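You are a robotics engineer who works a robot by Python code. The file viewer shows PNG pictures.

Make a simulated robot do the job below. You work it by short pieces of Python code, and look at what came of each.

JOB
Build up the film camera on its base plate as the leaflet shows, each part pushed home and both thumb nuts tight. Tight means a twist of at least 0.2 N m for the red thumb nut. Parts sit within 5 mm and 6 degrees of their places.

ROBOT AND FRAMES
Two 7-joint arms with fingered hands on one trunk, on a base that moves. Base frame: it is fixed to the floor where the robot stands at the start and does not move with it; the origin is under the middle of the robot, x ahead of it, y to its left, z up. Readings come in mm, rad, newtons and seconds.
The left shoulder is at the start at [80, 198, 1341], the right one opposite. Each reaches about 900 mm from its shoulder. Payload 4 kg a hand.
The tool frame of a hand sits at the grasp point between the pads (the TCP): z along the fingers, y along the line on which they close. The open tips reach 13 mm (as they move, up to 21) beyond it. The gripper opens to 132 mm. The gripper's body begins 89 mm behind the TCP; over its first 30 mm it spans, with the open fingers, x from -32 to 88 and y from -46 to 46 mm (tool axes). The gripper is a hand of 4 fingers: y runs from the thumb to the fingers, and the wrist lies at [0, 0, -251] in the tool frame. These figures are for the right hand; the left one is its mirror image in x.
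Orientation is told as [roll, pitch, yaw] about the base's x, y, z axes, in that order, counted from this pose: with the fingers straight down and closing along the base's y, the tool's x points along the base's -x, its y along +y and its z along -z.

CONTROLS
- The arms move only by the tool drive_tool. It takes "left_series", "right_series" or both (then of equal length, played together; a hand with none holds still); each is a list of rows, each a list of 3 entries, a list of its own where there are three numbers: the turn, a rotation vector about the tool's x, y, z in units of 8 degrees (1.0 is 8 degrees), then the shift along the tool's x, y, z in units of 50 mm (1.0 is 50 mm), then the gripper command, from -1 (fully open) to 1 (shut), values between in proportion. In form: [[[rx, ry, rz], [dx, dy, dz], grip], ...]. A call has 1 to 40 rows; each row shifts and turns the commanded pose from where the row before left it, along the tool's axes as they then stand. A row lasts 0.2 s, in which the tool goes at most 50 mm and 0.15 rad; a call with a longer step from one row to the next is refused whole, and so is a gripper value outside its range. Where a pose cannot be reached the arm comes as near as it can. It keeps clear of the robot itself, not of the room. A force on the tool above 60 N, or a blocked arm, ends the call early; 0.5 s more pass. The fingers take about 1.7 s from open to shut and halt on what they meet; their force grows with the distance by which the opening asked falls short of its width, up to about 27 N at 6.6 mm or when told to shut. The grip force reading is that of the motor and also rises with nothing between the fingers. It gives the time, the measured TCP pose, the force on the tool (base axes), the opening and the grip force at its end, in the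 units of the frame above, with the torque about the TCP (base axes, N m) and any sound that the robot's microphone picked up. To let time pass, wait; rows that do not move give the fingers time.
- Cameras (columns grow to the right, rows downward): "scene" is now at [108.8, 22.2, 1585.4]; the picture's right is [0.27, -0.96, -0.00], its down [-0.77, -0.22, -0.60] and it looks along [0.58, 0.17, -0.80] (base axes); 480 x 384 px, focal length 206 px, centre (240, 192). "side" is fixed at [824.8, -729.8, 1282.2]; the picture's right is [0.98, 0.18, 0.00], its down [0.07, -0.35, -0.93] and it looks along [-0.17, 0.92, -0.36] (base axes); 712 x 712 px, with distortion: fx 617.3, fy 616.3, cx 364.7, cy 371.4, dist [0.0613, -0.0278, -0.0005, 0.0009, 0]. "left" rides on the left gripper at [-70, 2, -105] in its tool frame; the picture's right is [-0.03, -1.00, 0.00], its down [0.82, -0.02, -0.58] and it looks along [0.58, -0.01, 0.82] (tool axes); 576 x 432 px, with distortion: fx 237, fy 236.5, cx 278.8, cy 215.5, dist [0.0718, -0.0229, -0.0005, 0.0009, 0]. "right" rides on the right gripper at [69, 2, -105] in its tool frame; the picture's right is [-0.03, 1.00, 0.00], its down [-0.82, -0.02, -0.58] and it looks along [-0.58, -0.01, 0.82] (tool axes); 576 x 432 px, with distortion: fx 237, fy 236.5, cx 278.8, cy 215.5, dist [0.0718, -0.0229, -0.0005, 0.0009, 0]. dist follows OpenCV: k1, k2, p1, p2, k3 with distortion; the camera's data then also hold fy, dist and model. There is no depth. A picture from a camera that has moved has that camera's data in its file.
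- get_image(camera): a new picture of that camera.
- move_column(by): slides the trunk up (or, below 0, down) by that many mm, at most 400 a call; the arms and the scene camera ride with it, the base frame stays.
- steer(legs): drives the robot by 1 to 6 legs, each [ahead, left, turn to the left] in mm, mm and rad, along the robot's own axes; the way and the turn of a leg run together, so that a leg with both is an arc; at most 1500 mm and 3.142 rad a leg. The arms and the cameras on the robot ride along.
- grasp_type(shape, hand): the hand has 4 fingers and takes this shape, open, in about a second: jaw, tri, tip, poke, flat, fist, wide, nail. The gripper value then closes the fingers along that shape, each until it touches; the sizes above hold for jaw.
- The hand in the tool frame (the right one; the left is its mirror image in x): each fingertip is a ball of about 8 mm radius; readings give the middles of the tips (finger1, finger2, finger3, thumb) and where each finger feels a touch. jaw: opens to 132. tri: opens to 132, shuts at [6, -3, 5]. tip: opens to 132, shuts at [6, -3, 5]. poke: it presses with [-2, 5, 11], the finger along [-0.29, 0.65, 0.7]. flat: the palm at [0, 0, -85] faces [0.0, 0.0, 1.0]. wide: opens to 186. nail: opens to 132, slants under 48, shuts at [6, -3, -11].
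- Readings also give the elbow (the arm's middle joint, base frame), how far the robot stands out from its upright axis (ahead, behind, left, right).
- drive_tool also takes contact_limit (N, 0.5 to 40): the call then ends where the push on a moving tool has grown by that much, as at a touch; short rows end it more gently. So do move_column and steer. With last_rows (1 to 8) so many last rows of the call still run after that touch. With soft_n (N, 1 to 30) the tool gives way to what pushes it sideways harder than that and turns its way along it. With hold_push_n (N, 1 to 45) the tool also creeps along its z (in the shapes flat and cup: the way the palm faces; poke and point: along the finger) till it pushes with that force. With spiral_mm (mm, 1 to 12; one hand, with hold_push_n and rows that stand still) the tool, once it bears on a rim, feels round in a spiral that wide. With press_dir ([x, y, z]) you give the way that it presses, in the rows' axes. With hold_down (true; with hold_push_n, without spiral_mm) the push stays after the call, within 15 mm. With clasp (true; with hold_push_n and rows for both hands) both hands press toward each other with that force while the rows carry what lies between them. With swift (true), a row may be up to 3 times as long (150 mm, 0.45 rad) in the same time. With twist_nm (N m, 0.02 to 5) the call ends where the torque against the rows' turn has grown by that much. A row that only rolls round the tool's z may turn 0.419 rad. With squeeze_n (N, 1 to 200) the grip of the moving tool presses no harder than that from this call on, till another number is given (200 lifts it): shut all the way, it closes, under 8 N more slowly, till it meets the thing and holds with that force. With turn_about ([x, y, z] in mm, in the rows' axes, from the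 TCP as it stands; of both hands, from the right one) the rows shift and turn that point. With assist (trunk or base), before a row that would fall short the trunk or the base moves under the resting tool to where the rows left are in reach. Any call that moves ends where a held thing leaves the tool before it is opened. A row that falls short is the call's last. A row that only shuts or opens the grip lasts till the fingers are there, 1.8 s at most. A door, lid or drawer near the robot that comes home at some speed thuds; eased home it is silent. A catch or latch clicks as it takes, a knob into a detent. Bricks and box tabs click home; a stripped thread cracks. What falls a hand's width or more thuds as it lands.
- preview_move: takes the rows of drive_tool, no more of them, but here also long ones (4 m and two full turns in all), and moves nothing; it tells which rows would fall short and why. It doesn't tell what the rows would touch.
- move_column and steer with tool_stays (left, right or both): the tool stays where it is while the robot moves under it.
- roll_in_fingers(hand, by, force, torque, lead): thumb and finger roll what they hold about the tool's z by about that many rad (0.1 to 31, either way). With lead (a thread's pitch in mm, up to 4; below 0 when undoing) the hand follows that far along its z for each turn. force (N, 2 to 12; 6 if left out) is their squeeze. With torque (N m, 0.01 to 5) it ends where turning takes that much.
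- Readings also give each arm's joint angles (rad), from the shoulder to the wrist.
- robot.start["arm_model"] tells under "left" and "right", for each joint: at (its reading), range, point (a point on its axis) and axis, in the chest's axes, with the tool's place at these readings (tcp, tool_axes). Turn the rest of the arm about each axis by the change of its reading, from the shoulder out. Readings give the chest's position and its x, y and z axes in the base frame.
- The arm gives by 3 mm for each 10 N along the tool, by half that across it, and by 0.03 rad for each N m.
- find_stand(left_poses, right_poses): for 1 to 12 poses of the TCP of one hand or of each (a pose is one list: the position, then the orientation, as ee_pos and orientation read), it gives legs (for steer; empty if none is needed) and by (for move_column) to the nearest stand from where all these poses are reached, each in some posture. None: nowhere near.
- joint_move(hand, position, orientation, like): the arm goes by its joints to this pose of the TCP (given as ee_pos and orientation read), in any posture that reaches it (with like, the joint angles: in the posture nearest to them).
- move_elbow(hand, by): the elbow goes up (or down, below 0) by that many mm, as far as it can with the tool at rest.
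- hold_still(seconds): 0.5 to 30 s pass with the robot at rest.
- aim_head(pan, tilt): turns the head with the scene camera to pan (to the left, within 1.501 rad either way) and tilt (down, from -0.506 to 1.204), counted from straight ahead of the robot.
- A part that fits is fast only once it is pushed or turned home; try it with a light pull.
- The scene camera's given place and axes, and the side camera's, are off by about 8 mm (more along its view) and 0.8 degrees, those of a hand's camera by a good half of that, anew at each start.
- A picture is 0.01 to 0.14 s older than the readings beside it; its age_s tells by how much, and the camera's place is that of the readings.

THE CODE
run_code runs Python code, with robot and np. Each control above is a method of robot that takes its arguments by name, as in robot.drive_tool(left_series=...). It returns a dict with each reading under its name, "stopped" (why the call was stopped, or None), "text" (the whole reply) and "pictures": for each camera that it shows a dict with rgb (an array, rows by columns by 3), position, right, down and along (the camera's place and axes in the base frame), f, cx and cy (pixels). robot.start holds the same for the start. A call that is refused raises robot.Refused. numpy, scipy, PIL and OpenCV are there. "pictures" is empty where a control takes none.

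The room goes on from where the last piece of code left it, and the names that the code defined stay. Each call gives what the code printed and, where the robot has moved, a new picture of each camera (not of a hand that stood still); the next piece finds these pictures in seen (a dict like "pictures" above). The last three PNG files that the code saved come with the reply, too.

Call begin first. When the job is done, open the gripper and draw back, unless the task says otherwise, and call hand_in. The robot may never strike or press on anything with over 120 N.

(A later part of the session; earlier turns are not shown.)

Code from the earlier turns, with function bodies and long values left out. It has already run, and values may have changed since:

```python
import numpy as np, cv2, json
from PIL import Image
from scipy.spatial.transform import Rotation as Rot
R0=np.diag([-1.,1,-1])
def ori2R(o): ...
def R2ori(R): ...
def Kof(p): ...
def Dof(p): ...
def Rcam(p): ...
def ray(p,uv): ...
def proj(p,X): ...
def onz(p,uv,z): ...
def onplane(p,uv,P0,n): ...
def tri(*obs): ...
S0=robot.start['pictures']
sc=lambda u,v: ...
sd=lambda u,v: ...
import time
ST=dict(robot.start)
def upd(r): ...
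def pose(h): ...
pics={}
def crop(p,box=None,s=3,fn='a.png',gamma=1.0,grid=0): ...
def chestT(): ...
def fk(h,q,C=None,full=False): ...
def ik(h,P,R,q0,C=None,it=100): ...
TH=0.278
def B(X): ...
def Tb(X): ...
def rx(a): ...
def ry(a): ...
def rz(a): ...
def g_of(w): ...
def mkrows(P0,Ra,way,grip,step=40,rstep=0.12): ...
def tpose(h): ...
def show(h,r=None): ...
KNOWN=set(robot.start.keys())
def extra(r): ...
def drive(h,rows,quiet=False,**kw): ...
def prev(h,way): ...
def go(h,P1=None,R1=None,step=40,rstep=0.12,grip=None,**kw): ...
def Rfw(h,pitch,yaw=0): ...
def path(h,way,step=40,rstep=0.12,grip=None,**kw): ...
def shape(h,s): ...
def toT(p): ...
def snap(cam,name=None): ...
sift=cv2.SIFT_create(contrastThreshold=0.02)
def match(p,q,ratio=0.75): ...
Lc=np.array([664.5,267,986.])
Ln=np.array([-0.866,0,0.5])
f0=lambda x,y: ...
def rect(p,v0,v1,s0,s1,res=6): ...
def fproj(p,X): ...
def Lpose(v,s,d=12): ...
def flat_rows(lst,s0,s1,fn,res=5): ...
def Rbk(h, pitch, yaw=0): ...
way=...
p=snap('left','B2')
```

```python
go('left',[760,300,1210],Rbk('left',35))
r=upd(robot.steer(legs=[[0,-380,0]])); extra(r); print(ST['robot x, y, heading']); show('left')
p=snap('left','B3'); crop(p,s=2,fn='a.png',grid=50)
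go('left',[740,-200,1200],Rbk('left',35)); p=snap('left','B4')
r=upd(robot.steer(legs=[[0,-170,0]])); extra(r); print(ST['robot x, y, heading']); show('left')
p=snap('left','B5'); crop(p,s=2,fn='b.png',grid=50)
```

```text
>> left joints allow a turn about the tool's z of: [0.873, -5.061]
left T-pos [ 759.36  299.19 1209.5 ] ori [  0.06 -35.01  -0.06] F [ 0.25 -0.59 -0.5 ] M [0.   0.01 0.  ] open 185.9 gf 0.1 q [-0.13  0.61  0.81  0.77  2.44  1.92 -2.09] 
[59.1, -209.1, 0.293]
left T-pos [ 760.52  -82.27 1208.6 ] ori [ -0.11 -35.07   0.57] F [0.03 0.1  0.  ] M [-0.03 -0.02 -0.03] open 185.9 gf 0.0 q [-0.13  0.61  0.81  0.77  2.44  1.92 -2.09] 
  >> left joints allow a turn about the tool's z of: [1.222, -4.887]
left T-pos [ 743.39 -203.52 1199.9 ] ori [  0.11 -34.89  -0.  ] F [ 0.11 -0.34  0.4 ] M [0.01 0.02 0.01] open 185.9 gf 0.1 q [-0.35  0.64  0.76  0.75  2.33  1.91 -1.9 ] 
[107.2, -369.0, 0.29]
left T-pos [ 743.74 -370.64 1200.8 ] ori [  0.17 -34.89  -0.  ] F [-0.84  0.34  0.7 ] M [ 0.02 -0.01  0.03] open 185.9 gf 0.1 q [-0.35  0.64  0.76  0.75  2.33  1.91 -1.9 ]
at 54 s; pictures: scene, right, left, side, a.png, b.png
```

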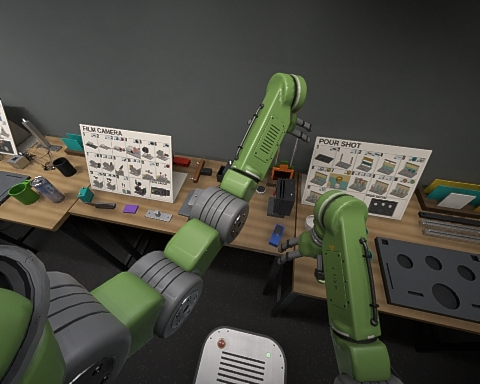

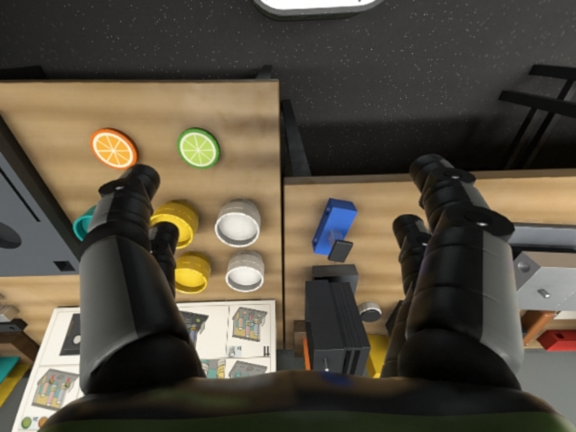

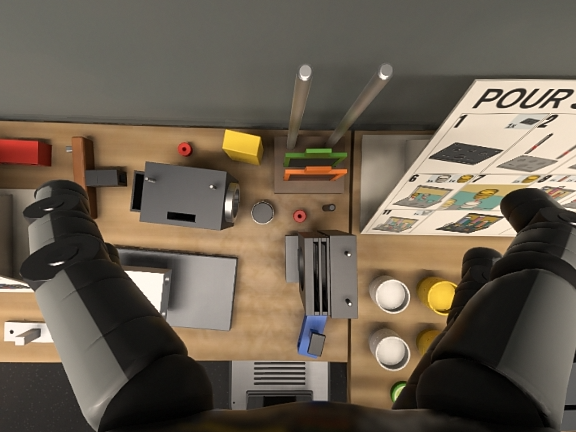

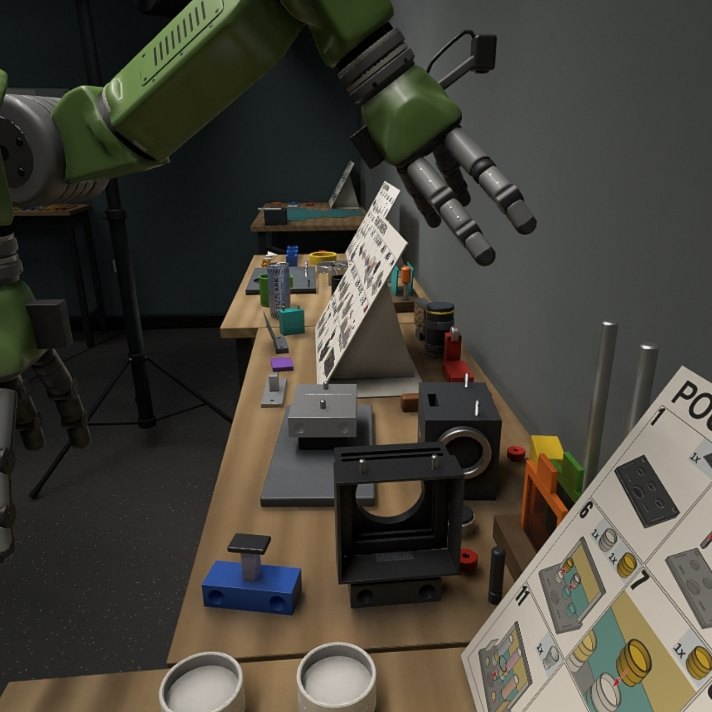

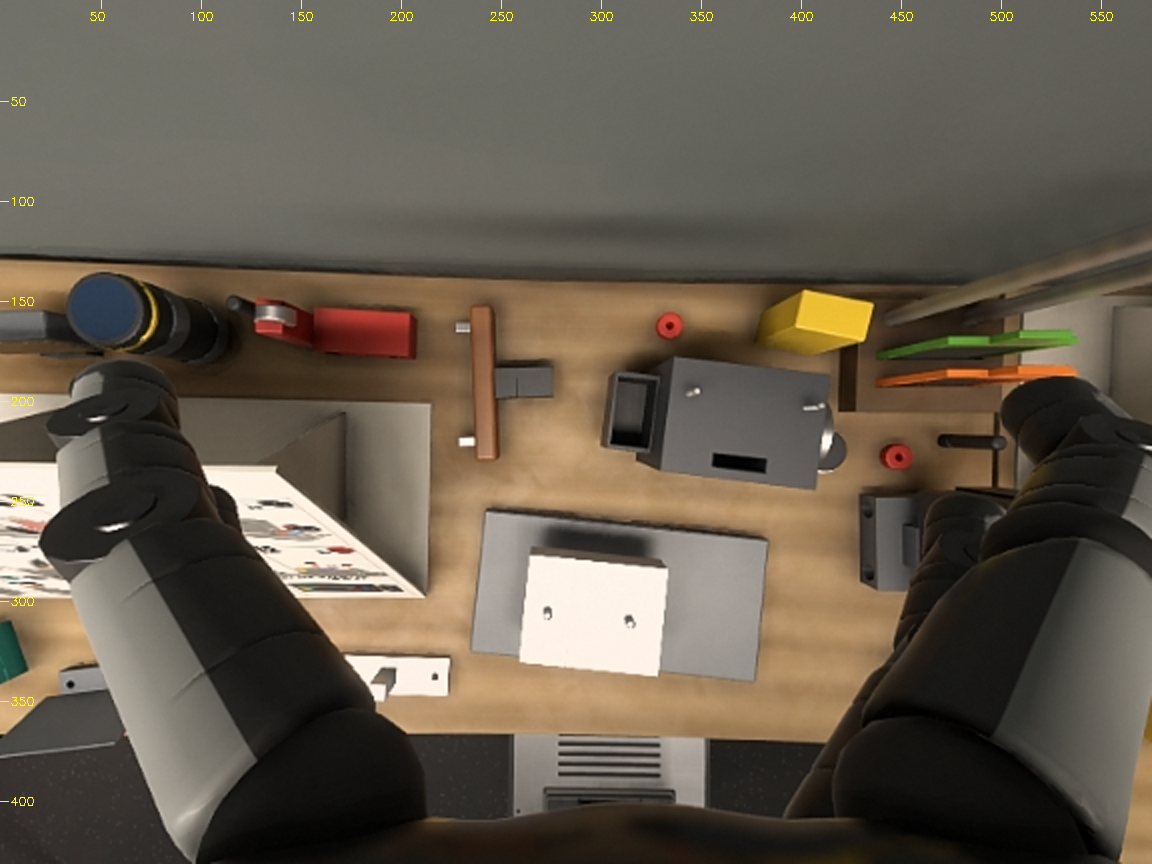

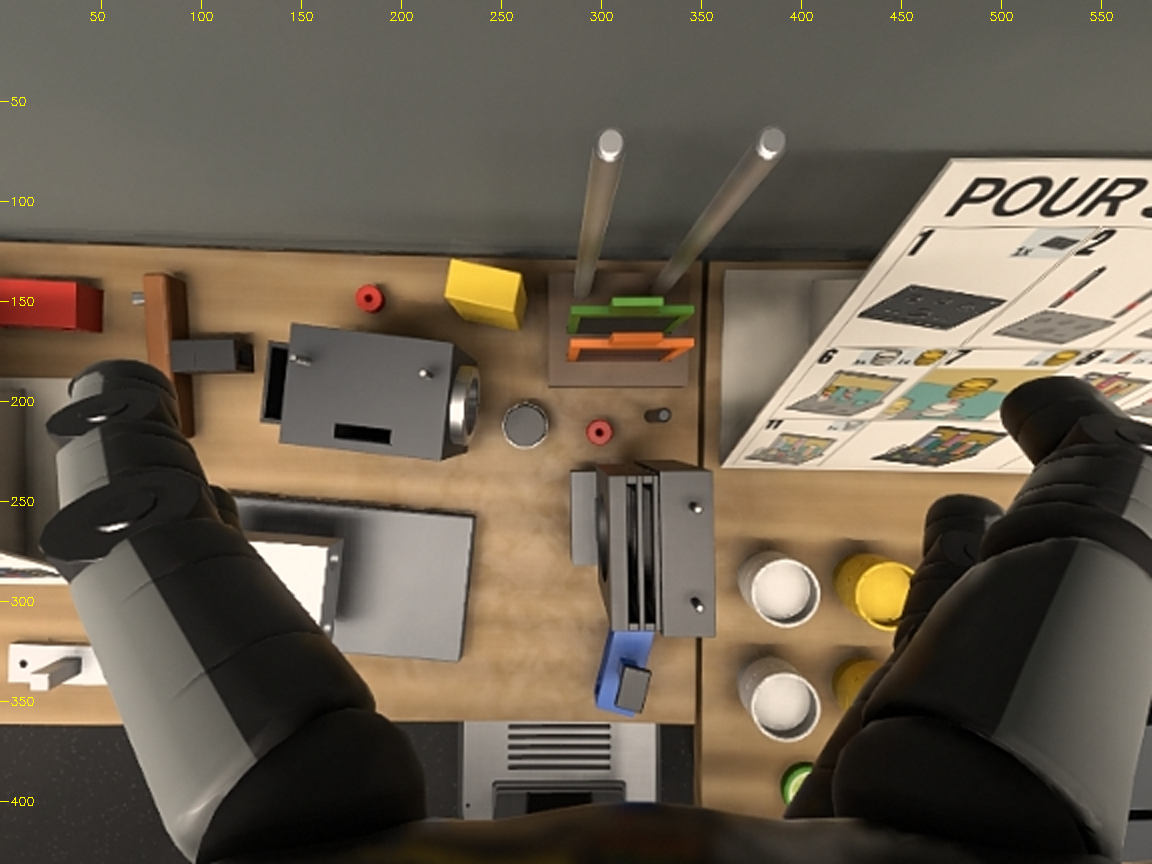

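```python
def bpos(): 
    x,y,hd=ST['robot x, y, heading']; return Tb([x,y,0]),np.degrees(hd-TH)
# nominal hand-eye from start data
HE={}
for h in('left','right'):
    p=S0[h];P=np.array(robot.start[h+'_ee_pos']);R=ori2R(robot.start[h+'_orientation'])
    HE[h]=(R.T@(p['position']-P),R.T@Rcam(p)); print(h,HE[h][0],'\n',np.round(HE[h][1],4))
def lookat(h,Cp,Q,roll=0):
    # roll 0: fingers hang below/beyond, camera on the near side (picture upside down)
    Cp=np.array(Cp,float);a=np.array(Q,float)-Cp;a/=np.linalg.norm(a)
    up=np.array([0.3,0,1.]);d=up-a*(up@a);d/=np.linalg.norm(d)
    d=Rot.from_rotvec(a*np.radians(roll)).as_matrix()@d
    Rc=np.c_[np.cross(d,a),d,a];R=Rc@HE[h][1].T
    return Cp-R@HE[h][0],R
b,_=bpos();print(b)
path('left',[([600,b[1]+150,1230],Rbk('left',35)),([450,b[1]+280,1150],Rbk('left',35))])
Q=np.array([780,-720,990.])
views=[([480,-620,1150],0),([520,-760,1200],-50),([560,-800,1250],-100),([600,-700,1290],-160),([520,-560,1220],-70),([470,-700,1120],-10),([500,-620,1180],50)]
way=[lookat('right',c,Q,ro) for c,ro in views]
for P,R in way: print(P,np.degrees(R2ori(R)))
P,R=tpose('right')
r=prev('right',[(P+[40,-30,30],Rfw('right',20))]+way)
```

```text
left [ -70.1     2.42 -103.21] 
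 [[-0.03  0.82  0.58]
 [-1.   -0.02 -0.01]
 [ 0.   -0.58  0.82]]
right [  68.69    2.29 -106.07] 
 [[-0.03 -0.82 -0.58]
 [ 1.   -0.02 -0.01]
 [-0.   -0.58  0.82]]
[   1.82 -384.25    0.  ]
  >> left joints allow a turn about the tool's z of: [0.0, -5.934]
left T-pos [ 448.42  -99.48 1150.1 ] ori [  0.   -35.01   0.23] F [ 0.11  0.38 -0.4 ] M [ 0.   -0.02  0.03] open 185.9 gf 0.1 q [ 0.36 -0.73  1.31  1.85  2.49  2.34 -2.69] 
[ 584.53 -655.99 1088.74] [ -6.2  -27.68 -11.86]
[ 616.43 -749.2  1119.01] [-35.31  -3.42  47.02]
[ 641.7  -775.38 1156.75] [-48.32  28.47  87.91]
[ 668.87 -708.5  1184.36] [-17.73  64.08 143.16]
[ 603.23 -616.93 1143.79] [-53.54  14.24  24.89]
[ 584.39 -708.94 1066.98] [-12.88 -30.9    8.57]
[ 599.22 -652.35 1108.69] [ 36.41 -11.49 -53.91]
every row is in reach
right fingertips at the last pose, as now bent (base frame): [[771.0, -399.0, 1145.0], [799.0, -421.0, 1153.0], [739.0, -526.0, 1066.0], [711.0, -504.0, 1059.0]]
at 58 s; pictures: scene, left, side
```

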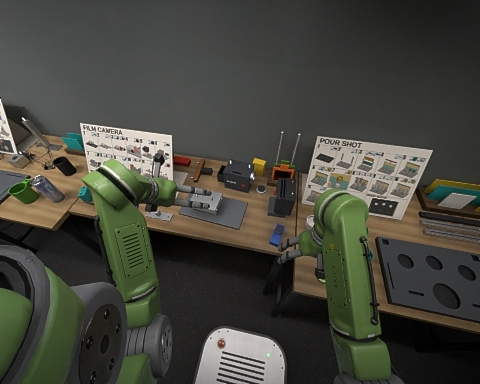

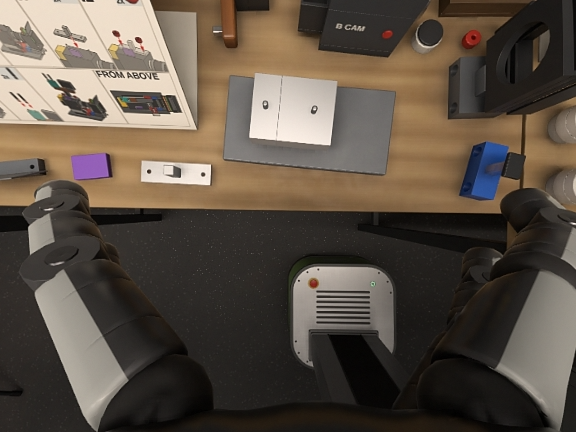

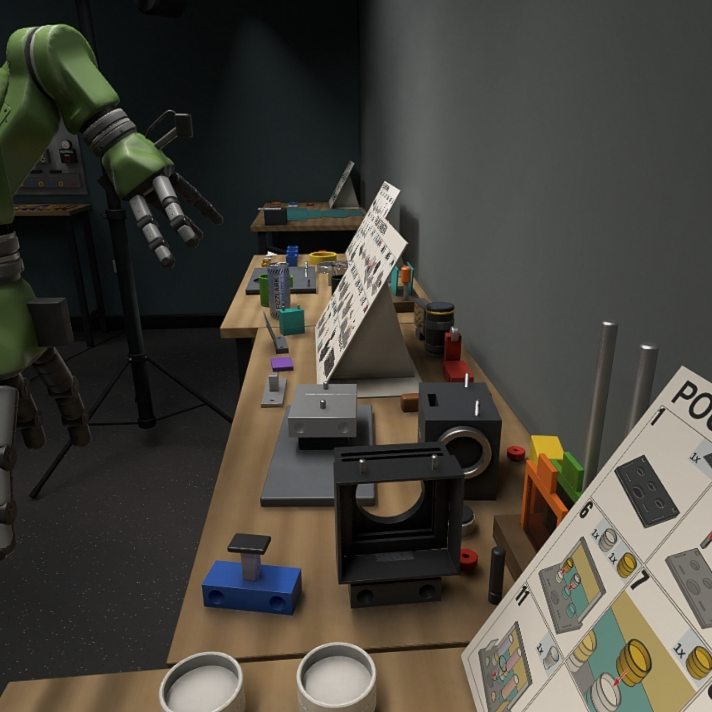

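```python
P,R=tpose('right')
go('right',P+[40,-60,30],Rfw('right',20))
shape('right','wide')
views=[([480,-620,1160],0),([520,-720,1200],-50),([560,-740,1250],-100),([600,-700,1290],-160),([520,-580,1220],-70),([470,-700,1120],-10),([500,-640,1190],50)]
for i,(c,ro) in enumerate(views):
    P,R=lookat('right',c,Q,ro)
    r=go('right',P,R)
    if r['stopped']: break
    snap('right','RC%d'%i)
Image.fromarray(np.vstack([np.hstack([pics['RC%d'%i]['rgb'] for i in rr]) for rr in([0,1,2],[3,4,6])])).resize((1296,648)).save('a.png')
```

```text
>> right joints allow a turn about the tool's z of: [2.443, -3.491]
  >> stops so far: 1
  >> stopped in row 1 (left hand): the arm was blocked (arm near the robot's body); the commanded pose is now the measured one
right T-pos [ 373.97 -507.93 1046.6 ] ori [0.06 0.11 0.69] F [-0.22 -0.04 -0.5 ] M [ 0.   -0.03  0.  ] open 131.8 gf 0.1 q [-0.24 -0.89  1.62  1.33  1.84  2.86  0.51] STOP: stopped in row 1 (left hand): the arm was blocked (arm near the robot's body); the commanded pose is now the measured one
  >> stops so far: 1
  >> right joints allow a turn about the tool's z of: [2.443, -4.014]
  >> stops so far: 1
right T-pos [ 581.51 -653.79 1099.7 ] ori [ -6.02 -26.41 -11.92] F [ 0.01  1.14 -0.7 ] M [ 0.01 -0.01  0.  ] open 185.3 gf 0.1 q [ 0.08 -0.17  1.13  1.28  2.16  2.25  0.85] 
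  >> right joints allow a turn about the tool's z of: [3.142, -3.142]
  >> stops so far: 1
right T-pos [ 615.35 -725.42 1115.9 ] ori [-36.84  -1.78  39.94] F [-0.63 -0.03  1.3 ] M [-0.01 -0.04  0.03] open 185.3 gf 0.1 q [ 0.09 -0.09  1.19  1.04  2.05  2.    0.01] 
  >> right joints allow a turn about the tool's z of: [3.84, -2.443]
  >> stops so far: 1
right T-pos [ 642.79 -737.83 1155.6 ] ori [-47.5   31.74  77.06] F [ 0.11 -0.34  0.5 ] M [-0.02 -0.01  0.  ] open 185.3 gf 0.0 q [ 0.08 -0.25  1.23  1.16  2.18  1.55 -0.63] 
  >> right joints allow a turn about the tool's z of: [4.712, -1.396]
  >> stops so far: 1
right T-pos [ 668.06 -708.33 1183.1 ] ori [-17.82  64.34 143.35] F [ 0.23 -0.27  0.8 ] M [-0.04 -0.02  0.  ] open 185.3 gf 0.1 q [ 0.18 -0.41  1.28  1.23  2.69  1.13 -1.59] 
  >> right joints allow a turn about the tool's z of: [3.142, -3.316]
  >> stops so far: 1
right T-pos [ 605.37 -630.65 1142.  ] ori [-52.2   14.38  27.96] F [0.27 0.23 0.  ] M [-0.01 -0.01  0.01] open 185.2 gf 0.0 q [-0.29  0.13  1.01  0.88  1.31  2.31  0.04] 
  >> right joints allow a turn about the tool's z of: [2.443, -3.665]
  >> stops so far: 1
right T-pos [ 585.05 -710.23 1068.5 ] ori [-13.24 -30.94   8.48] F [ 0.04 -0.22 -0.1 ] M [ 0.06 -0.02  0.01] open 185.2 gf 0.1 q [ 0.26 -0.12  0.78  1.57  2.45  2.02  0.56] 
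  >> right joints allow a turn about the tool's z of: [1.571, -4.363]
  >> stops so far: 1
right T-pos [ 596.69 -665.09 1114.1 ] ori [ 36.21  -9.28 -50.42] F [ 0.05  0.19 -0.3 ] M [ 0.02 -0.01  0.  ] open 185.2 gf 0.0 q [0.4  0.07 0.71 1.54 2.8  2.3  1.42]
at 77 s; pictures: scene, right, side, a.png
```

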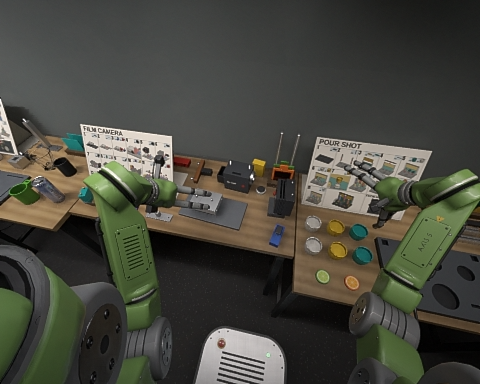

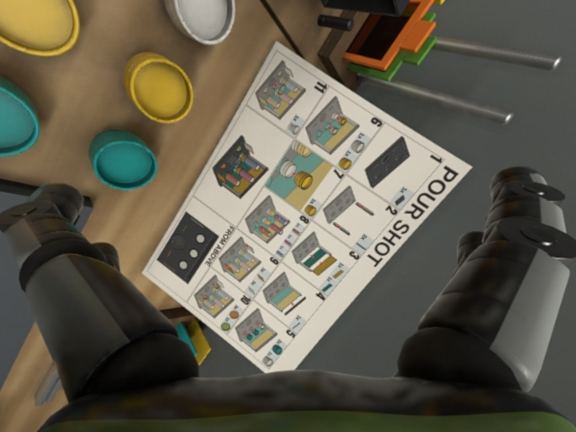

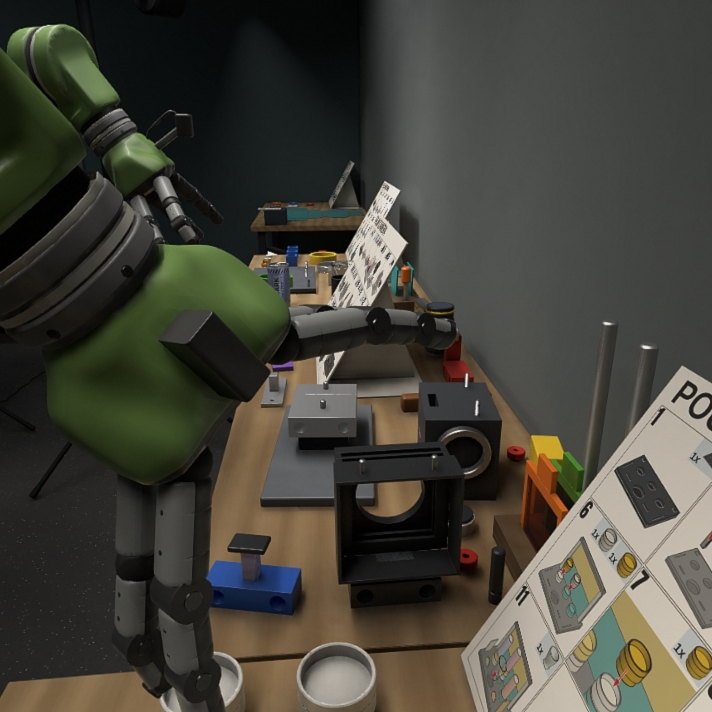

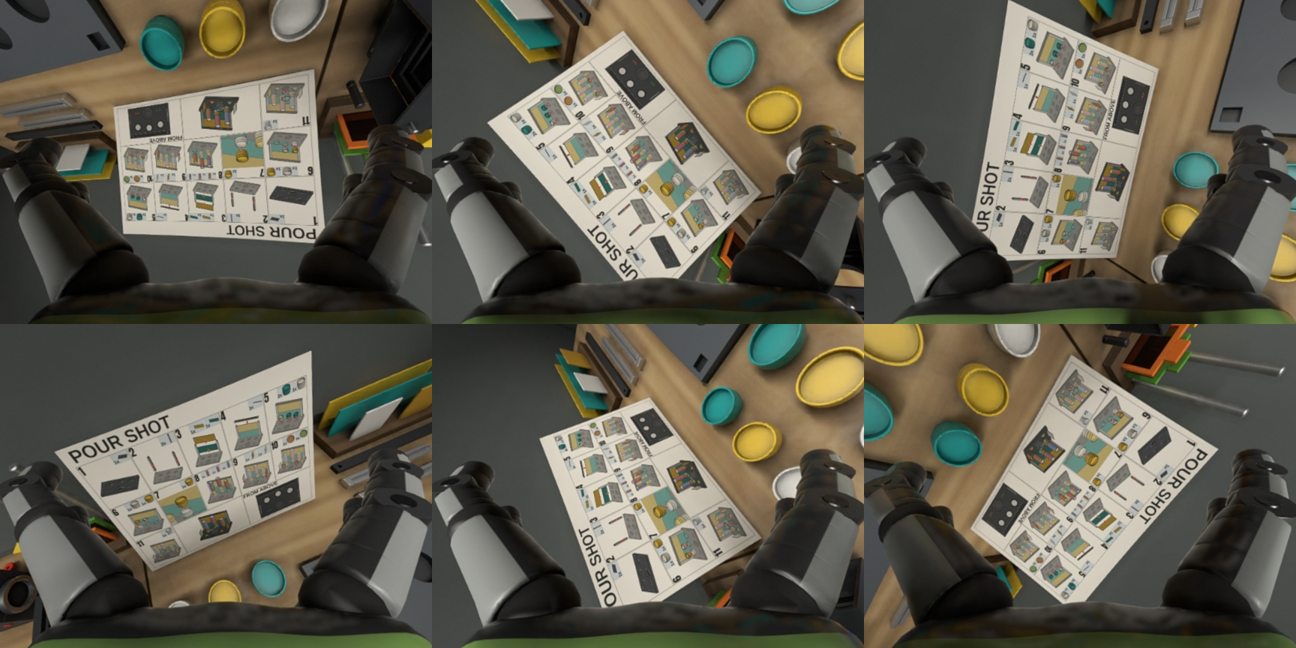

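```python
KNOWN|={'stops so far',"left joints allow a turn about the tool's z of","right joints allow a turn about the tool's z of"}
for n,p in pics.items():
    if 'tool' in p:
        P,R=p['tool'];h=p['cam']
        print(n,R.T@(p['position']-P),np.degrees(Rot.from_matrix(HE[h][1].T@R.T@Rcam(p)).as_rotvec()))
```

```text
L1 [ -69.49    1.95 -105.95] [-0.08  0.1  -0.02]
L2 [ -69.68    2.48 -104.61] [-0.22 -0.06 -0.05]
row1_0 [ -70.49    1.85 -105.12] [0.11 0.04 0.07]
row1_1 [ -70.12    1.38 -105.67] [-0.06  0.09  0.03]
row1_2 [ -69.24    1.69 -105.13] [-0.12  0.22  0.03]
row2_0 [ -70.35    0.7  -103.7 ] [-0.06 -0.05  0.02]
row2_1 [ -70.95    2.12 -103.59] [-0.11  0.11  0.14]
row2_2 [ -69.13    1.1  -103.19] [0.05 0.16 0.12]
row3_0 [ -70.18    1.14 -105.63] [-0.    0.1  -0.01]
row3_1 [ -68.06    2.38 -105.57] [-0.09  0.06 -0.04]
row3_2 [ -68.56    1.83 -105.01] [-0.05  0.07 -0.04]
B0 [ -68.57    1.58 -103.83] [-0.06  0.02  0.03]
B1 [ -69.54    2.07 -105.03] [-0.02  0.08  0.11]
B2 [ -69.68    2.62 -105.25] [-0.05 -0.02  0.07]
B3 [ -69.87    1.77 -103.8 ] [-0.09  0.11  0.02]
B4 [ -68.79    1.82 -105.28] [0.03 0.06 0.06]
B5 [ -67.44    1.18 -103.9 ] [ 0.04  0.06 -0.01]
RC0 [  69.65    0.58 -104.46] [-0.12  0.03 -0.16]
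RC1 [  69.77    0.45 -104.8 ] [-0.03 -0.01 -0.01]
RC2 [  69.68    1.85 -104.77] [-0.12  0.03 -0.2 ]
RC3 [  70.44    1.23 -103.99] [-0.26 -0.09 -0.04]
RC4 [  69.26    1.43 -104.41] [-0.15 -0.13 -0.1 ]
RC5 [  69.95    2.16 -105.98] [-0.24  0.04  0.08]
RC6 [  69.27    2.01 -103.48] [-0.03 -0.14 -0.05]
at 77 s; pictures: none, as the robot has not moved
```

```python
from scipy.optimize import least_squares
from scipy.sparse import lil_matrix
import itertools
FE={}
def feats(n):
    if n not in FE:
        a=cv2.resize(cv2.cvtColor(pics[n]['rgb'],cv2.COLOR_RGB2GRAY),None,fx=2,fy=2,interpolation=cv2.INTER_CUBIC)
        k,d=sift.detectAndCompute(a,None)
        uv=(np.array([x.pt for x in k])-0.75)/2
        FE[n]=(uv,d)
    return FE[n]
def tracks(names,thr=0.02,minlen=3,maxn=500,seed=0):
    par={}
    def find(x):
        while par.setdefault(x,x)!=x: par[x]=par[par[x]];x=par[x]
        return x
    for a,b in itertools.combinations(names,2):
        ua,da=feats(a);ub,db=feats(b)
        m=[x for x,y in cv2.BFMatcher().knnMatch(da,db,k=2) if x.distance<0.7*y.distance]
        if len(m)<10: continue
        ia=np.array([x.queryIdx for x in m]);ib=np.array([x.trainIdx for x in m])
        oa,ra=ray(pics[a],ua[ia]);ob,rb=ray(pics[b],ub[ib])
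        w=ob-oa;c=(ra*rb).sum(1);ta=((ra@w)-c*(rb@w))/(1-c*c+1e-12);tb=(c*(ra@w)-(rb@w))/(1-c*c+1e-12)
        Xa=oa+ra*ta[:,None];Xb=ob+rb*tb[:,None]
        ok=(np.linalg.norm(Xa-Xb,axis=1)<thr*(ta+tb))&(ta>90)&(tb>90)&(Xa[:,2]>840)&(Xa[:,2]<1135)&(Xa[:,0]>330)&(Xa[:,0]<930)&(np.linalg.norm(ua[ia]-ub[ib],axis=1)>3)
        for i,j in zip(ia[ok],ib[ok]): par[find((a,i))]=find((b,j))
    G={}
    for x in list(par): G.setdefault(find(x),[]).append(x)
    T=[]
    for g in G.values():
        if len(g)>=minlen and len({n for n,_ in g})==len(g):
            ob=[(n,FE[n][0][i]) for n,i in g]
            X,e=tri(*[(pics[n],uv) for n,uv in ob])
            if max(e)<6: T.append((X,ob))
    rng=np.random.default_rng(seed);rng.shuffle(T:=np.array(T,dtype=object)) if False else None
    T.sort(key=lambda t:-len(t[1])+rng.random()*3)
    # keep balanced
    cnt={n:0 for n in names};out=[]
    for X,ob in T:
        if min(cnt[n] for n,_ in ob)<maxn:
            out.append((X,ob))
            for n,_ in ob: cnt[n]+=1
    return out,cnt
NOM={'left':np.array([-70,2,-105.]),'right':np.array([69,2,-105.])}
def ba(names,T,mode,sp=0.7,sr=0.1):
    h=pics[names[0]]['cam'];ix={n:i for i,n in enumerate(names)};N=len(names)
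    ci=np.array([ix[n] for X,ob in T for n,_ in ob]);pi=np.array([k for k,(X,ob) in enumerate(T) for _ in ob])
    p0=pics[names[0]]
    uv=np.array([u for X,ob in T for _,u in ob])
    xn=cv2.undistortPointsIter(uv.reshape(-1,1,2),Kof(p0),Dof(p0),None,None,(3,50,1e-9)).reshape(-1,2)
    if mode=='cam': C0=np.array([pics[n]['position'] for n in names]);Rc0=np.array([Rcam(pics[n]) for n in names])
    else:
        C0=np.array([pics[n]['tool'][0]+pics[n]['tool'][1]@NOM[h] for n in names]);Rc0=np.array([pics[n]['tool'][1]@HE[h][1] for n in names])
    def res(x):
        he=x[:6];d=x[6:6+6*N].reshape(N,6);X=x[6+6*N:].reshape(-1,3)
        C=C0+Rc0@he[:3]+d[:,:3];Rc=Rot.from_rotvec(np.radians(d[:,3:])).as_matrix()@Rc0@Rot.from_rotvec(np.radians(he[3:])).as_matrix()
        Xc=np.einsum('nji,nj->ni',Rc[ci],X[pi]-C[ci])
        e=(Xc[:,:2]/Xc[:,2:]-xn)*237/0.35
        e=e/np.sqrt(np.sqrt(1+(e**2).sum(1,keepdims=True)/2))
        return np.r_[e.ravel(),(d/[sp,sp,sp,sr,sr,sr]).ravel(),he/[5,5,5,1,1,1]]
    x0=np.r_[np.zeros(6+6*N),np.array([X for X,_ in T]).ravel()]
    M=len(ci);Sp=lil_matrix((2*M+6*N+6,len(x0)),dtype=int)
    for k in range(M):
        Sp[2*k:2*k+2,:6]=1;Sp[2*k:2*k+2,6+6*ci[k]:12+6*ci[k]]=1;Sp[2*k:2*k+2,6+6*N+3*pi[k]:9+6*N+3*pi[k]]=1
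    for k in range(6*N): Sp[2*M+k,6+k]=1
    for k in range(6): Sp[2*M+6*N+k,k]=1
    from scipy.optimize._numdiff import approx_derivative,group_columns
    from scipy.sparse.linalg import spsolve
    import scipy.sparse as sps
    Sp=Sp.tocsr();gr=group_columns(Sp);x=x0
    for it in range(25):
        r=res(x);J=approx_derivative(res,x,method='2-point',abs_step=1e-4,sparsity=(Sp,gr))
        H=(J.T@J+1e-6*sps.eye(len(x))).tocsc();dx=-spsolve(H,J.T@r);x=x+dx*(0.7 if it>2 else 1)
        if abs(dx[:6+6*N]).max()<2e-3: break
    r=res(x);d=x[6:6+6*N].reshape(N,6)
    E=np.zeros((len(x),6));E[:6]=np.eye(6);sd_=np.sqrt(np.diag(spsolve(H,E)[:6]))
    print(mode,'he',x[:6],'+-',sd_,'rms',np.sqrt(np.mean(r[:2*M]**2))*0.35,'delta rms',np.sqrt((d**2).mean(0)))
    return x[:6],d,x[6+6*N:].reshape(-1,3)
nl=[n for n in pics if pics[n].get('cam')=='left' and n not in('B4','B5')]
nr=[n for n in pics if pics[n].get('cam')=='right']
t0=time.time()
TL,c=tracks(nl,maxn=80);print(len(TL),c)
TR,c=tracks(nr,maxn=200);print(len(TR),c)
for nn,TT in((nl,TL),(nr,TR)):
    for mode in('cam','tool'): o=ba(nn,TT,mode)
print(time.time()-t0)
```

```text
346 {'L1': 208, 'L2': 232, 'row1_0': 47, 'row1_1': 88, 'row1_2': 94, 'row2_0': 71, 'row2_1': 142, 'row2_2': 87, 'row3_0': 105, 'row3_1': 114, 'row3_2': 93, 'B0': 6, 'B1': 7, 'B2': 7, 'B3': 4}
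230 {'RC0': 210, 'RC1': 213, 'RC2': 209, 'RC3': 200, 'RC4': 210, 'RC5': 204, 'RC6': 209}
cam he [ 4.64 -3.87 -0.29 -0.85 -0.21  0.41] +- [4.94 2.08 2.61 0.26 0.1  0.1 ] rms 0.20174702161224145 delta rms [0.57 0.44 0.5  0.03 0.04 0.04]
tool he [ 5.08 -5.57 -6.92 -0.5  -0.24  0.46] +- [4.94 2.06 2.61 0.26 0.1  0.1 ] rms 0.20246263733799505 delta rms [0.48 0.49 0.47 0.05 0.04 0.06]
cam he [-3.88  0.38  0.71  0.13  0.47  0.46] +- [0.47 0.49 4.11 0.05 0.07 0.23] rms 0.166582164348291 delta rms [0.37 0.35 0.45 0.05 0.03 0.07]
tool he [-4.1  -0.74 -2.71 -0.01  0.35  0.65] +- [0.48 0.49 4.12 0.05 0.07 0.23] rms 0.16666512877438888 delta rms [0.47 0.28 0.32 0.06 0.04 0.05]
67.94215631484985
at 77 s; pictures: none, as the robot has not moved
```

```python
b,_=bpos()
go('left',[520,b[1]+230,1170],Rbk('left',35))
V=[([600,-700,1130],[800,-700,1010],0),([590,-660,1150],[740,-830,990],0),([590,-700,1180],[780,-580,1020],-30),([540,-700,1150],[800,-700,1130],0),([600,-700,1190],[690,-700,930],0),([430,-650,1250],[780,-720,1000],0),([660,-720,1230],[790,-720,1010],-170),([640,-700,1240],[700,-720,930],-170),([620,-700,1230],[850,-680,1110],-130)]
way=[lookat('right',c,q,ro) for c,q,ro in V]
for P,R in way: print(P,np.degrees(R2ori(R)))
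r=prev('right',way)
p=pics['RC0']
print(tri((pics['RC0'],(419,93)),(pics['RC6'],(277,41))),tri((pics['RC3'],(74,169)),(pics['RC6'],(472,167))))
```

```text
left T-pos [ 520.88 -153.85 1171.9 ] ori [  0.17 -34.84   0.11] F [-0.04  0.22  0.7 ] M [ 0.01 -0.    0.  ] open 185.9 gf 0.1 q [ 0.1  -0.5   1.36  1.58  2.34  2.33 -2.5 ] 
[ 705.82 -700.64 1060.87] [ -0.72 -23.89   1.62]
[ 655.22 -736.57 1073.46] [-12.22 -18.22 -35.37]
[ 676.11 -648.33 1103.24] [-17.87 -16.41  51.2 ]
[ 665.56 -700.64 1135.49] [ -1.86 -50.44   2.32]
[ 636.75 -700.64 1069.07] [ 0.36 16.04  1.54]
[ 528.57 -670.66 1173.62] [ -3.56 -19.7   -6.78]
[ 728.45 -720.21 1123.74] [ -8.95  65.12 163.92]
[ 668.67 -708.77 1117.21] [  1.85  46.63 165.16]
[ 733.55 -693.52 1174.87] [-85.08  47.33  71.84]
right hand would fall short: row 34 (row 34: joint 5 at its end (1 is at the shoulder); short by 13.0 mm and 0.175 rad; another posture of the arm reaches the last pose; with assist the robot looks for a place from which the rows are in reach)
right fingertips at the last pose, as now bent (base frame): [[872.0, -551.0, 1122.0], [873.0, -526.0, 1095.0], [897.0, -378.0, 1233.0], [893.0, -402.0, 1259.0]]
(array([ 707.72, -529.85,  870.25]), [0.6, 0.6]) (array([ 858.25, -527.42, 1120.04]), [0.7, 0.7])
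at 78 s; pictures: scene, left, side
```

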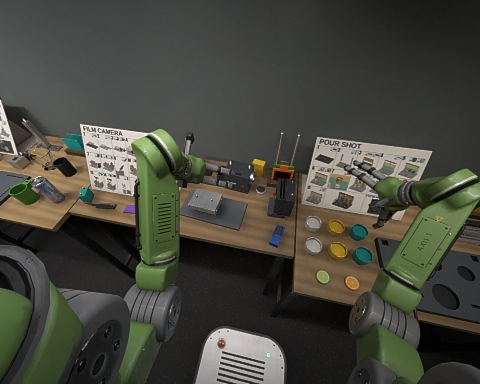

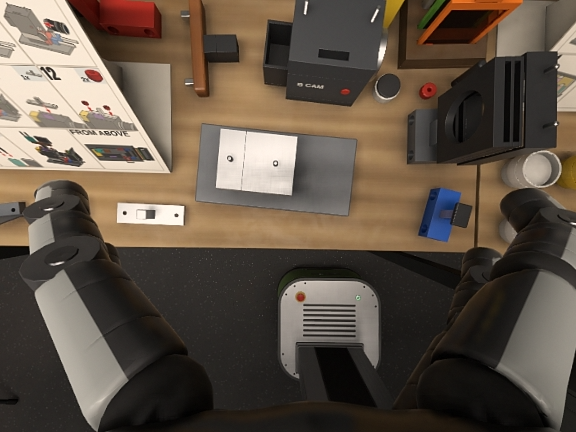

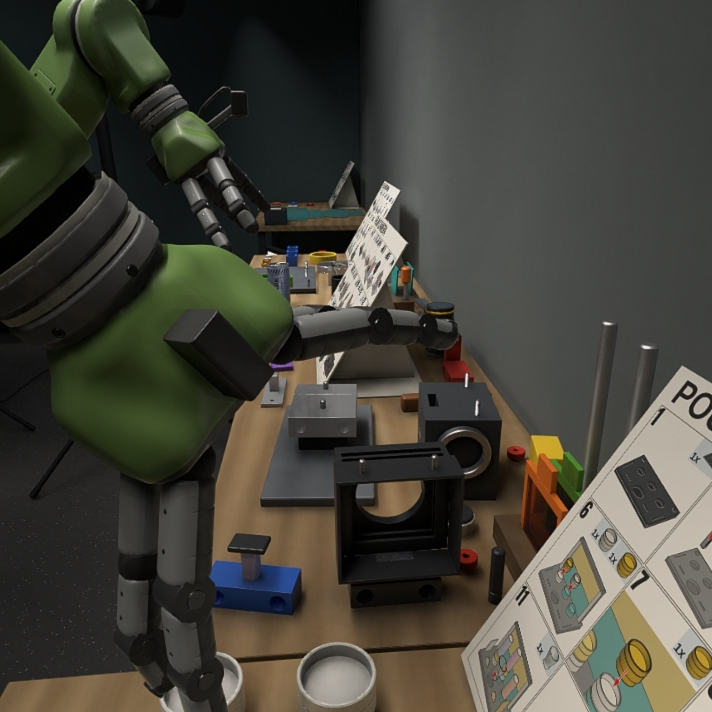

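```python
for i,(P,R) in enumerate(way[:8]):
    r=go('right',P,R,quiet=True)
    if r['stopped']: break
    snap('right','RD%d'%i)
b,_=bpos()
go('right',[560,b[1]-260,1170],Rbk('right',35))
nr=[n for n in pics if pics[n].get('cam')=='right']
TR,c=tracks(nr,maxn=120);print(len(TR),c)
for mode in('cam','tool'): o=ba(nr,TR,mode)
```

```text
>> right hand out of reach, approached as far as the arm can: row 25 (row 25: joint 5 at its end (1 is at the shoulder); short by 7.0 mm and 0.087 rad)
right T-pos [ 561.94 -645.81 1168.4 ] ori [  0.29  35.07 179.86] F [ 0.54 -0.67  0.2 ] M [ 0.02 -0.03 -0.01] open 185.2 gf 0.1 q [ 0.2  -0.43  1.45  1.32  2.5   2.15 -2.45] 
232 {'RC0': 208, 'RC1': 208, 'RC2': 201, 'RC3': 192, 'RC4': 208, 'RC5': 209, 'RC6': 204, 'RD0': 139, 'RD1': 124, 'RD2': 153, 'RD3': 138, 'RD4': 120, 'RD5': 176, 'RD6': 200, 'RD7': 158}
cam he [-4.48 -0.28 -4.76  0.12  0.53  0.48] +- [0.26 0.3  0.72 0.04 0.04 0.1 ] rms 0.21397688092412445 delta rms [0.65 0.61 0.46 0.06 0.05 0.07]
tool he [-4.79 -0.83 -6.92 -0.03  0.48  0.52] +- [0.26 0.31 0.72 0.04 0.04 0.1 ] rms 0.21401236194802759 delta rms [0.48 0.47 0.39 0.06 0.05 0.05]
at 101 s; pictures: scene, right, side
```

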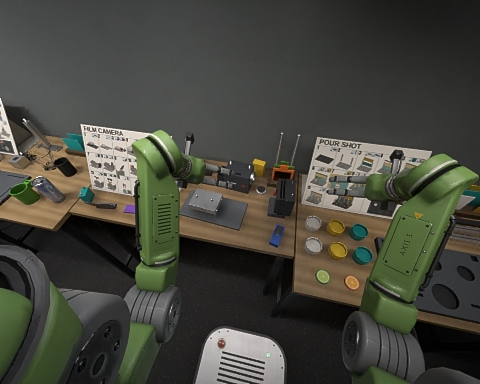

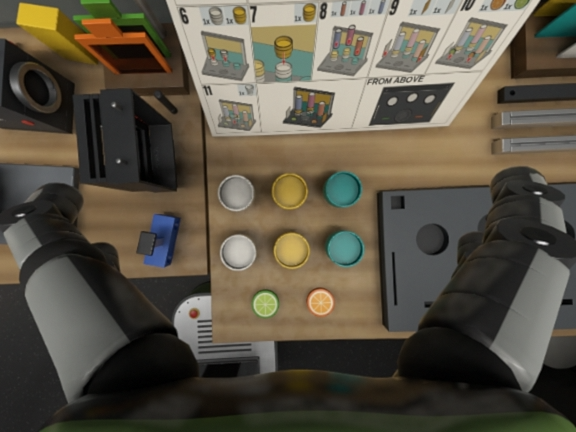

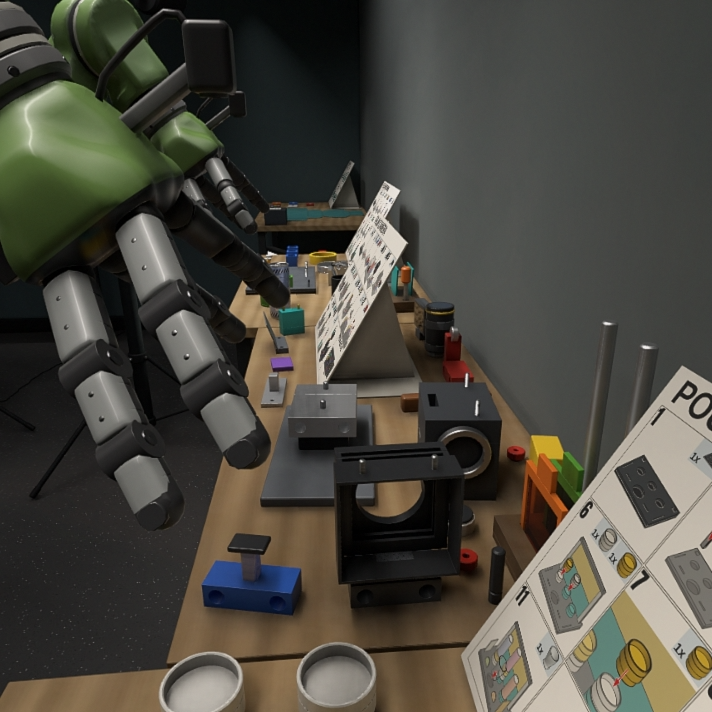

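```python
heR=0.62*np.array([-4.79,-0.83,-6.92,-0.03,0.48,0.52])
CAL={'right':{'tool':np.array([-4.79,-0.83,-6.92,-0.03,0.48,0.52]),'cam':np.array([-4.48,-0.28,-4.76,0.12,0.53,0.48])}}
def moveto_base(u,v,hd=0,**kw):
    b,h0=bpos();d=rz(-h0)@(np.array([u,v,0])-b)
    if abs(hd-h0)<0.3: legs=[[float(d[0]),float(d[1]),0]]
    else: legs=[[float(d[0]),float(d[1]),0],[0,0,float(np.radians(hd-h0))]]
    r=upd(robot.steer(legs=legs,**kw));extra(r);print('base',bpos());return r
moveto_base(0,20)
show('left');show('right')
V=[([540,270,1260],[670,270,1000],170),([500,270,1250],[580,250,930],170),([470,330,1230],[670,260,1000],120),([430,400,1180],[660,260,990],70),([450,260,1130],[670,270,1000],0),([420,270,1180],[690,400,1000],0),([470,200,1170],[640,130,1000],20),([430,270,1130],[690,270,1120],0),([480,270,1170],[560,270,900],0),([330,200,1230],[660,270,990],-20),([450,130,1170],[660,270,990],-40)]
way=[lookat('left',c,q,ro) for c,q,ro in V]
for P,R in way: print(P,np.degrees(R2ori(R)),(P-Lc)@Ln)
r=prev('left',way)
```

```text
base (array([ 2.92, 22.25,  0.  ]), np.float64(0.17188733853924712))
left T-pos [ 521.14  242.08 1171.6 ] ori [ -0.06 -34.95  -0.57] F [ 0.74  1.14 -0.3 ] M [-0.03 -0.03  0.  ] open 185.9 gf 0.1 q [ 0.1  -0.5   1.36  1.58  2.36  2.31 -2.49] 
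right T-pos [ 555.44 -249.2  1168.9 ] ori [  0.29  34.95 179.23] F [ 0.08  1.02 -0.5 ] M [ 0.02  0.02 -0.03] open 185.2 gf 0.1 q [ 0.2  -0.43  1.45  1.32  2.5   2.15 -2.46] 
[ 597.91  269.64 1149.47] [ -6.72 -61.34  14.12] 139.3978105310645
[ 532.44  261.85 1129.78] [ -5.07 -48.99   6.07] 186.25044509886442
[ 551.49  303.36 1139.33] [-53.76 -41.41  80.96] 174.5306632543767
[ 518.08  349.14 1107.71] [-45.55  -1.45 102.18] 187.65085515694886
[ 556.15  265.62 1064.63] [  -1.43   24.17 -179.67] 133.150551502779
[ 514.91  316.87 1113.91] [  -7.62   23.21 -162.46] 193.5022724853907
[ 553.9   166.81 1083.8 ] [ -9.98  10.86 145.43] 144.67893360869297
[ 554.58  270.76 1122.94] [ -1.94  52.53 177.63] 163.6563581339992
[ 513.27  270.76 1049.73] [  0.43 -18.73 178.48] 162.8332541643511
[ 428.07  220.9  1155.72] [  13.45   18.03 -155.5 ] 289.60969325592527
[ 533.65  185.19 1095.65] [  24.53   14.48 -122.66] 168.14052971666374
left hand would fall short: row 30, 31, 32 (row 30: joint 3, 6 at its end (1 is at the shoulder); short by 6.0 mm and 0.017 rad; another posture of the arm reaches the last pose; with assist the robot looks for a place from which the rows are in reach)
left fingertips at the last pose, as now bent (base frame): [[537.0, 269.0, 1144.0], [547.0, 303.0, 1153.0], [376.0, 376.0, 1070.0], [366.0, 342.0, 1064.0]]
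at 104 s; pictures: scene, right, left, side
```

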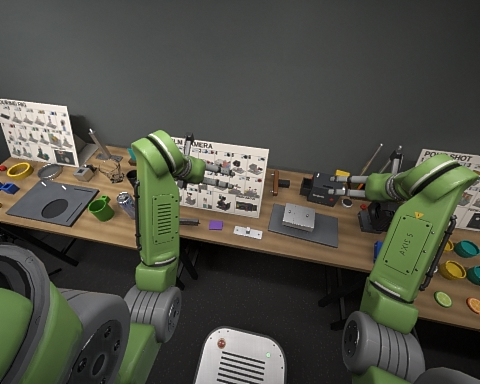

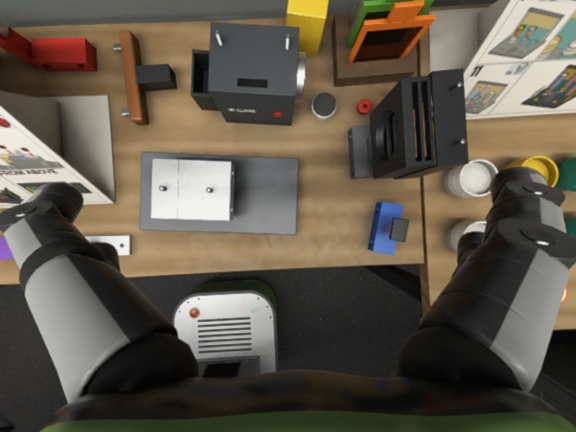

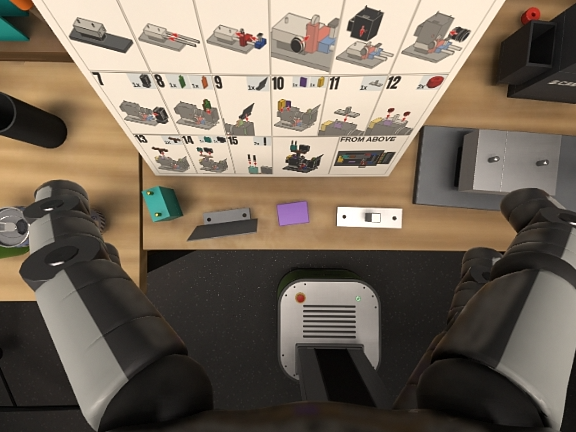

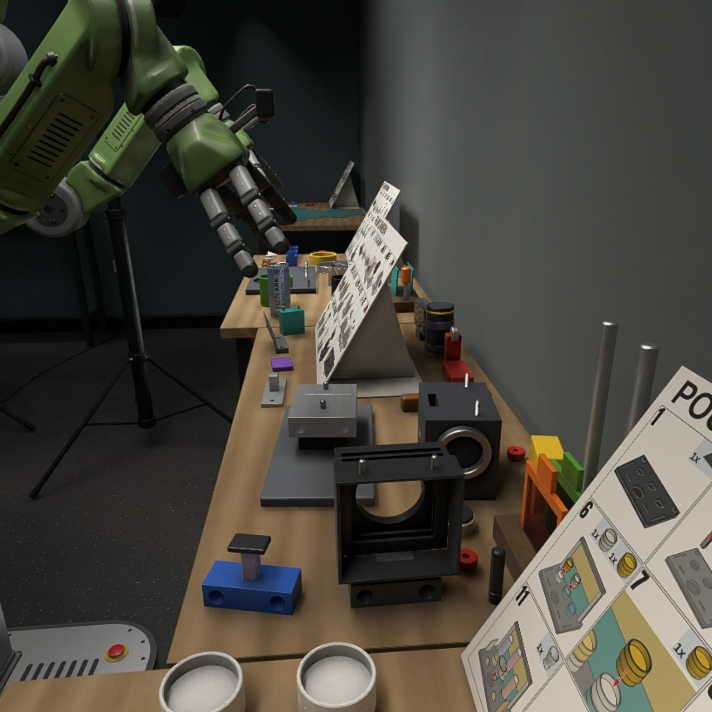

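```python
for i,(P,R) in enumerate(way):
    if i==9: continue
    r=go('left',P,R,quiet=True)
    if r['stopped']: break
    snap('left','LC%d'%i)
show('left')
nl=[n for n in pics if pics[n].get('cam')=='left' and n[0]!='B']
TL,c=tracks(nl,maxn=70);print(len(TL),c)
CAL['left']={}
for mode in('cam','tool'):
    o=ba(nl,TL,mode);CAL['left'][mode]=o[0]
print(dict(zip(nl,np.round(o[1][:,:3],1).tolist())))
```

```text
left T-pos [ 532.68  182.31 1098.8 ] ori [  24.29   14.55 -122.9 ] F [0.16 0.58 0.  ] M [ 0.    0.   -0.03] open 185.9 gf 0.1 q [-0.07 -0.36  1.05  1.58  2.35  2.22  1.79] 
556 {'L1': 168, 'L2': 189, 'row1_0': 41, 'row1_1': 74, 'row1_2': 70, 'row2_0': 67, 'row2_1': 99, 'row2_2': 78, 'row3_0': 88, 'row3_1': 87, 'row3_2': 75, 'LC0': 78, 'LC1': 73, 'LC2': 100, 'LC3': 109, 'LC4': 184, 'LC5': 136, 'LC6': 150, 'LC7': 138, 'LC8': 79, 'LC10': 110}
cam he [-5.47 -5.02 -5.06 -0.47 -0.3   0.36] +- [0.27 0.4  0.52 0.05 0.05 0.07] rms 0.24453501514465703 delta rms [0.57 0.46 0.69 0.06 0.06 0.06]
tool he [-5.68 -5.78 -4.42 -0.51 -0.27  0.4 ] +- [0.27 0.4  0.52 0.05 0.05 0.07] rms 0.24495182931038756 delta rms [0.55 0.51 0.54 0.07 0.05 0.08]
{'L1': [0.5, 0.2, 0.5], 'L2': [-0.7, -0.0, -0.1], 'row1_0': [0.4, -0.3, 0.2], 'row1_1': [-0.2, -0.3, -0.6], 'row1_2': [-0.3, -0.4, -0.3], 'row2_0': [0.7, 0.6, -0.3], 'row2_1': [-0.1, 0.1, -1.1], 'row2_2': [1.1, 0.3, -0.7], 'row3_0': [-0.6, 0.6, 0.7], 'row3_1': [0.5, -1.0, 1.0], 'row3_2': [-0.1, 0.6, 0.3], 'LC0': [0.7, 0.3, -0.5], 'LC1': [0.4, 0.7, -0.9], 'LC2': [-0.4, -0.8, -0.1], 'LC3': [0.0, -0.2, -0.0], 'LC4': [-0.6, 0.0, 0.1], 'LC5': [-1.2, -0.8, 0.2], 'LC6': [-0.2, 0.6, 0.8], 'LC7': [0.4, 0.1, 0.5], 'LC8': [-0.1, -0.6, 0.4], 'LC10': [-0.3, 0.3, -0.1]}
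at 126 s; pictures: scene, left, side
```

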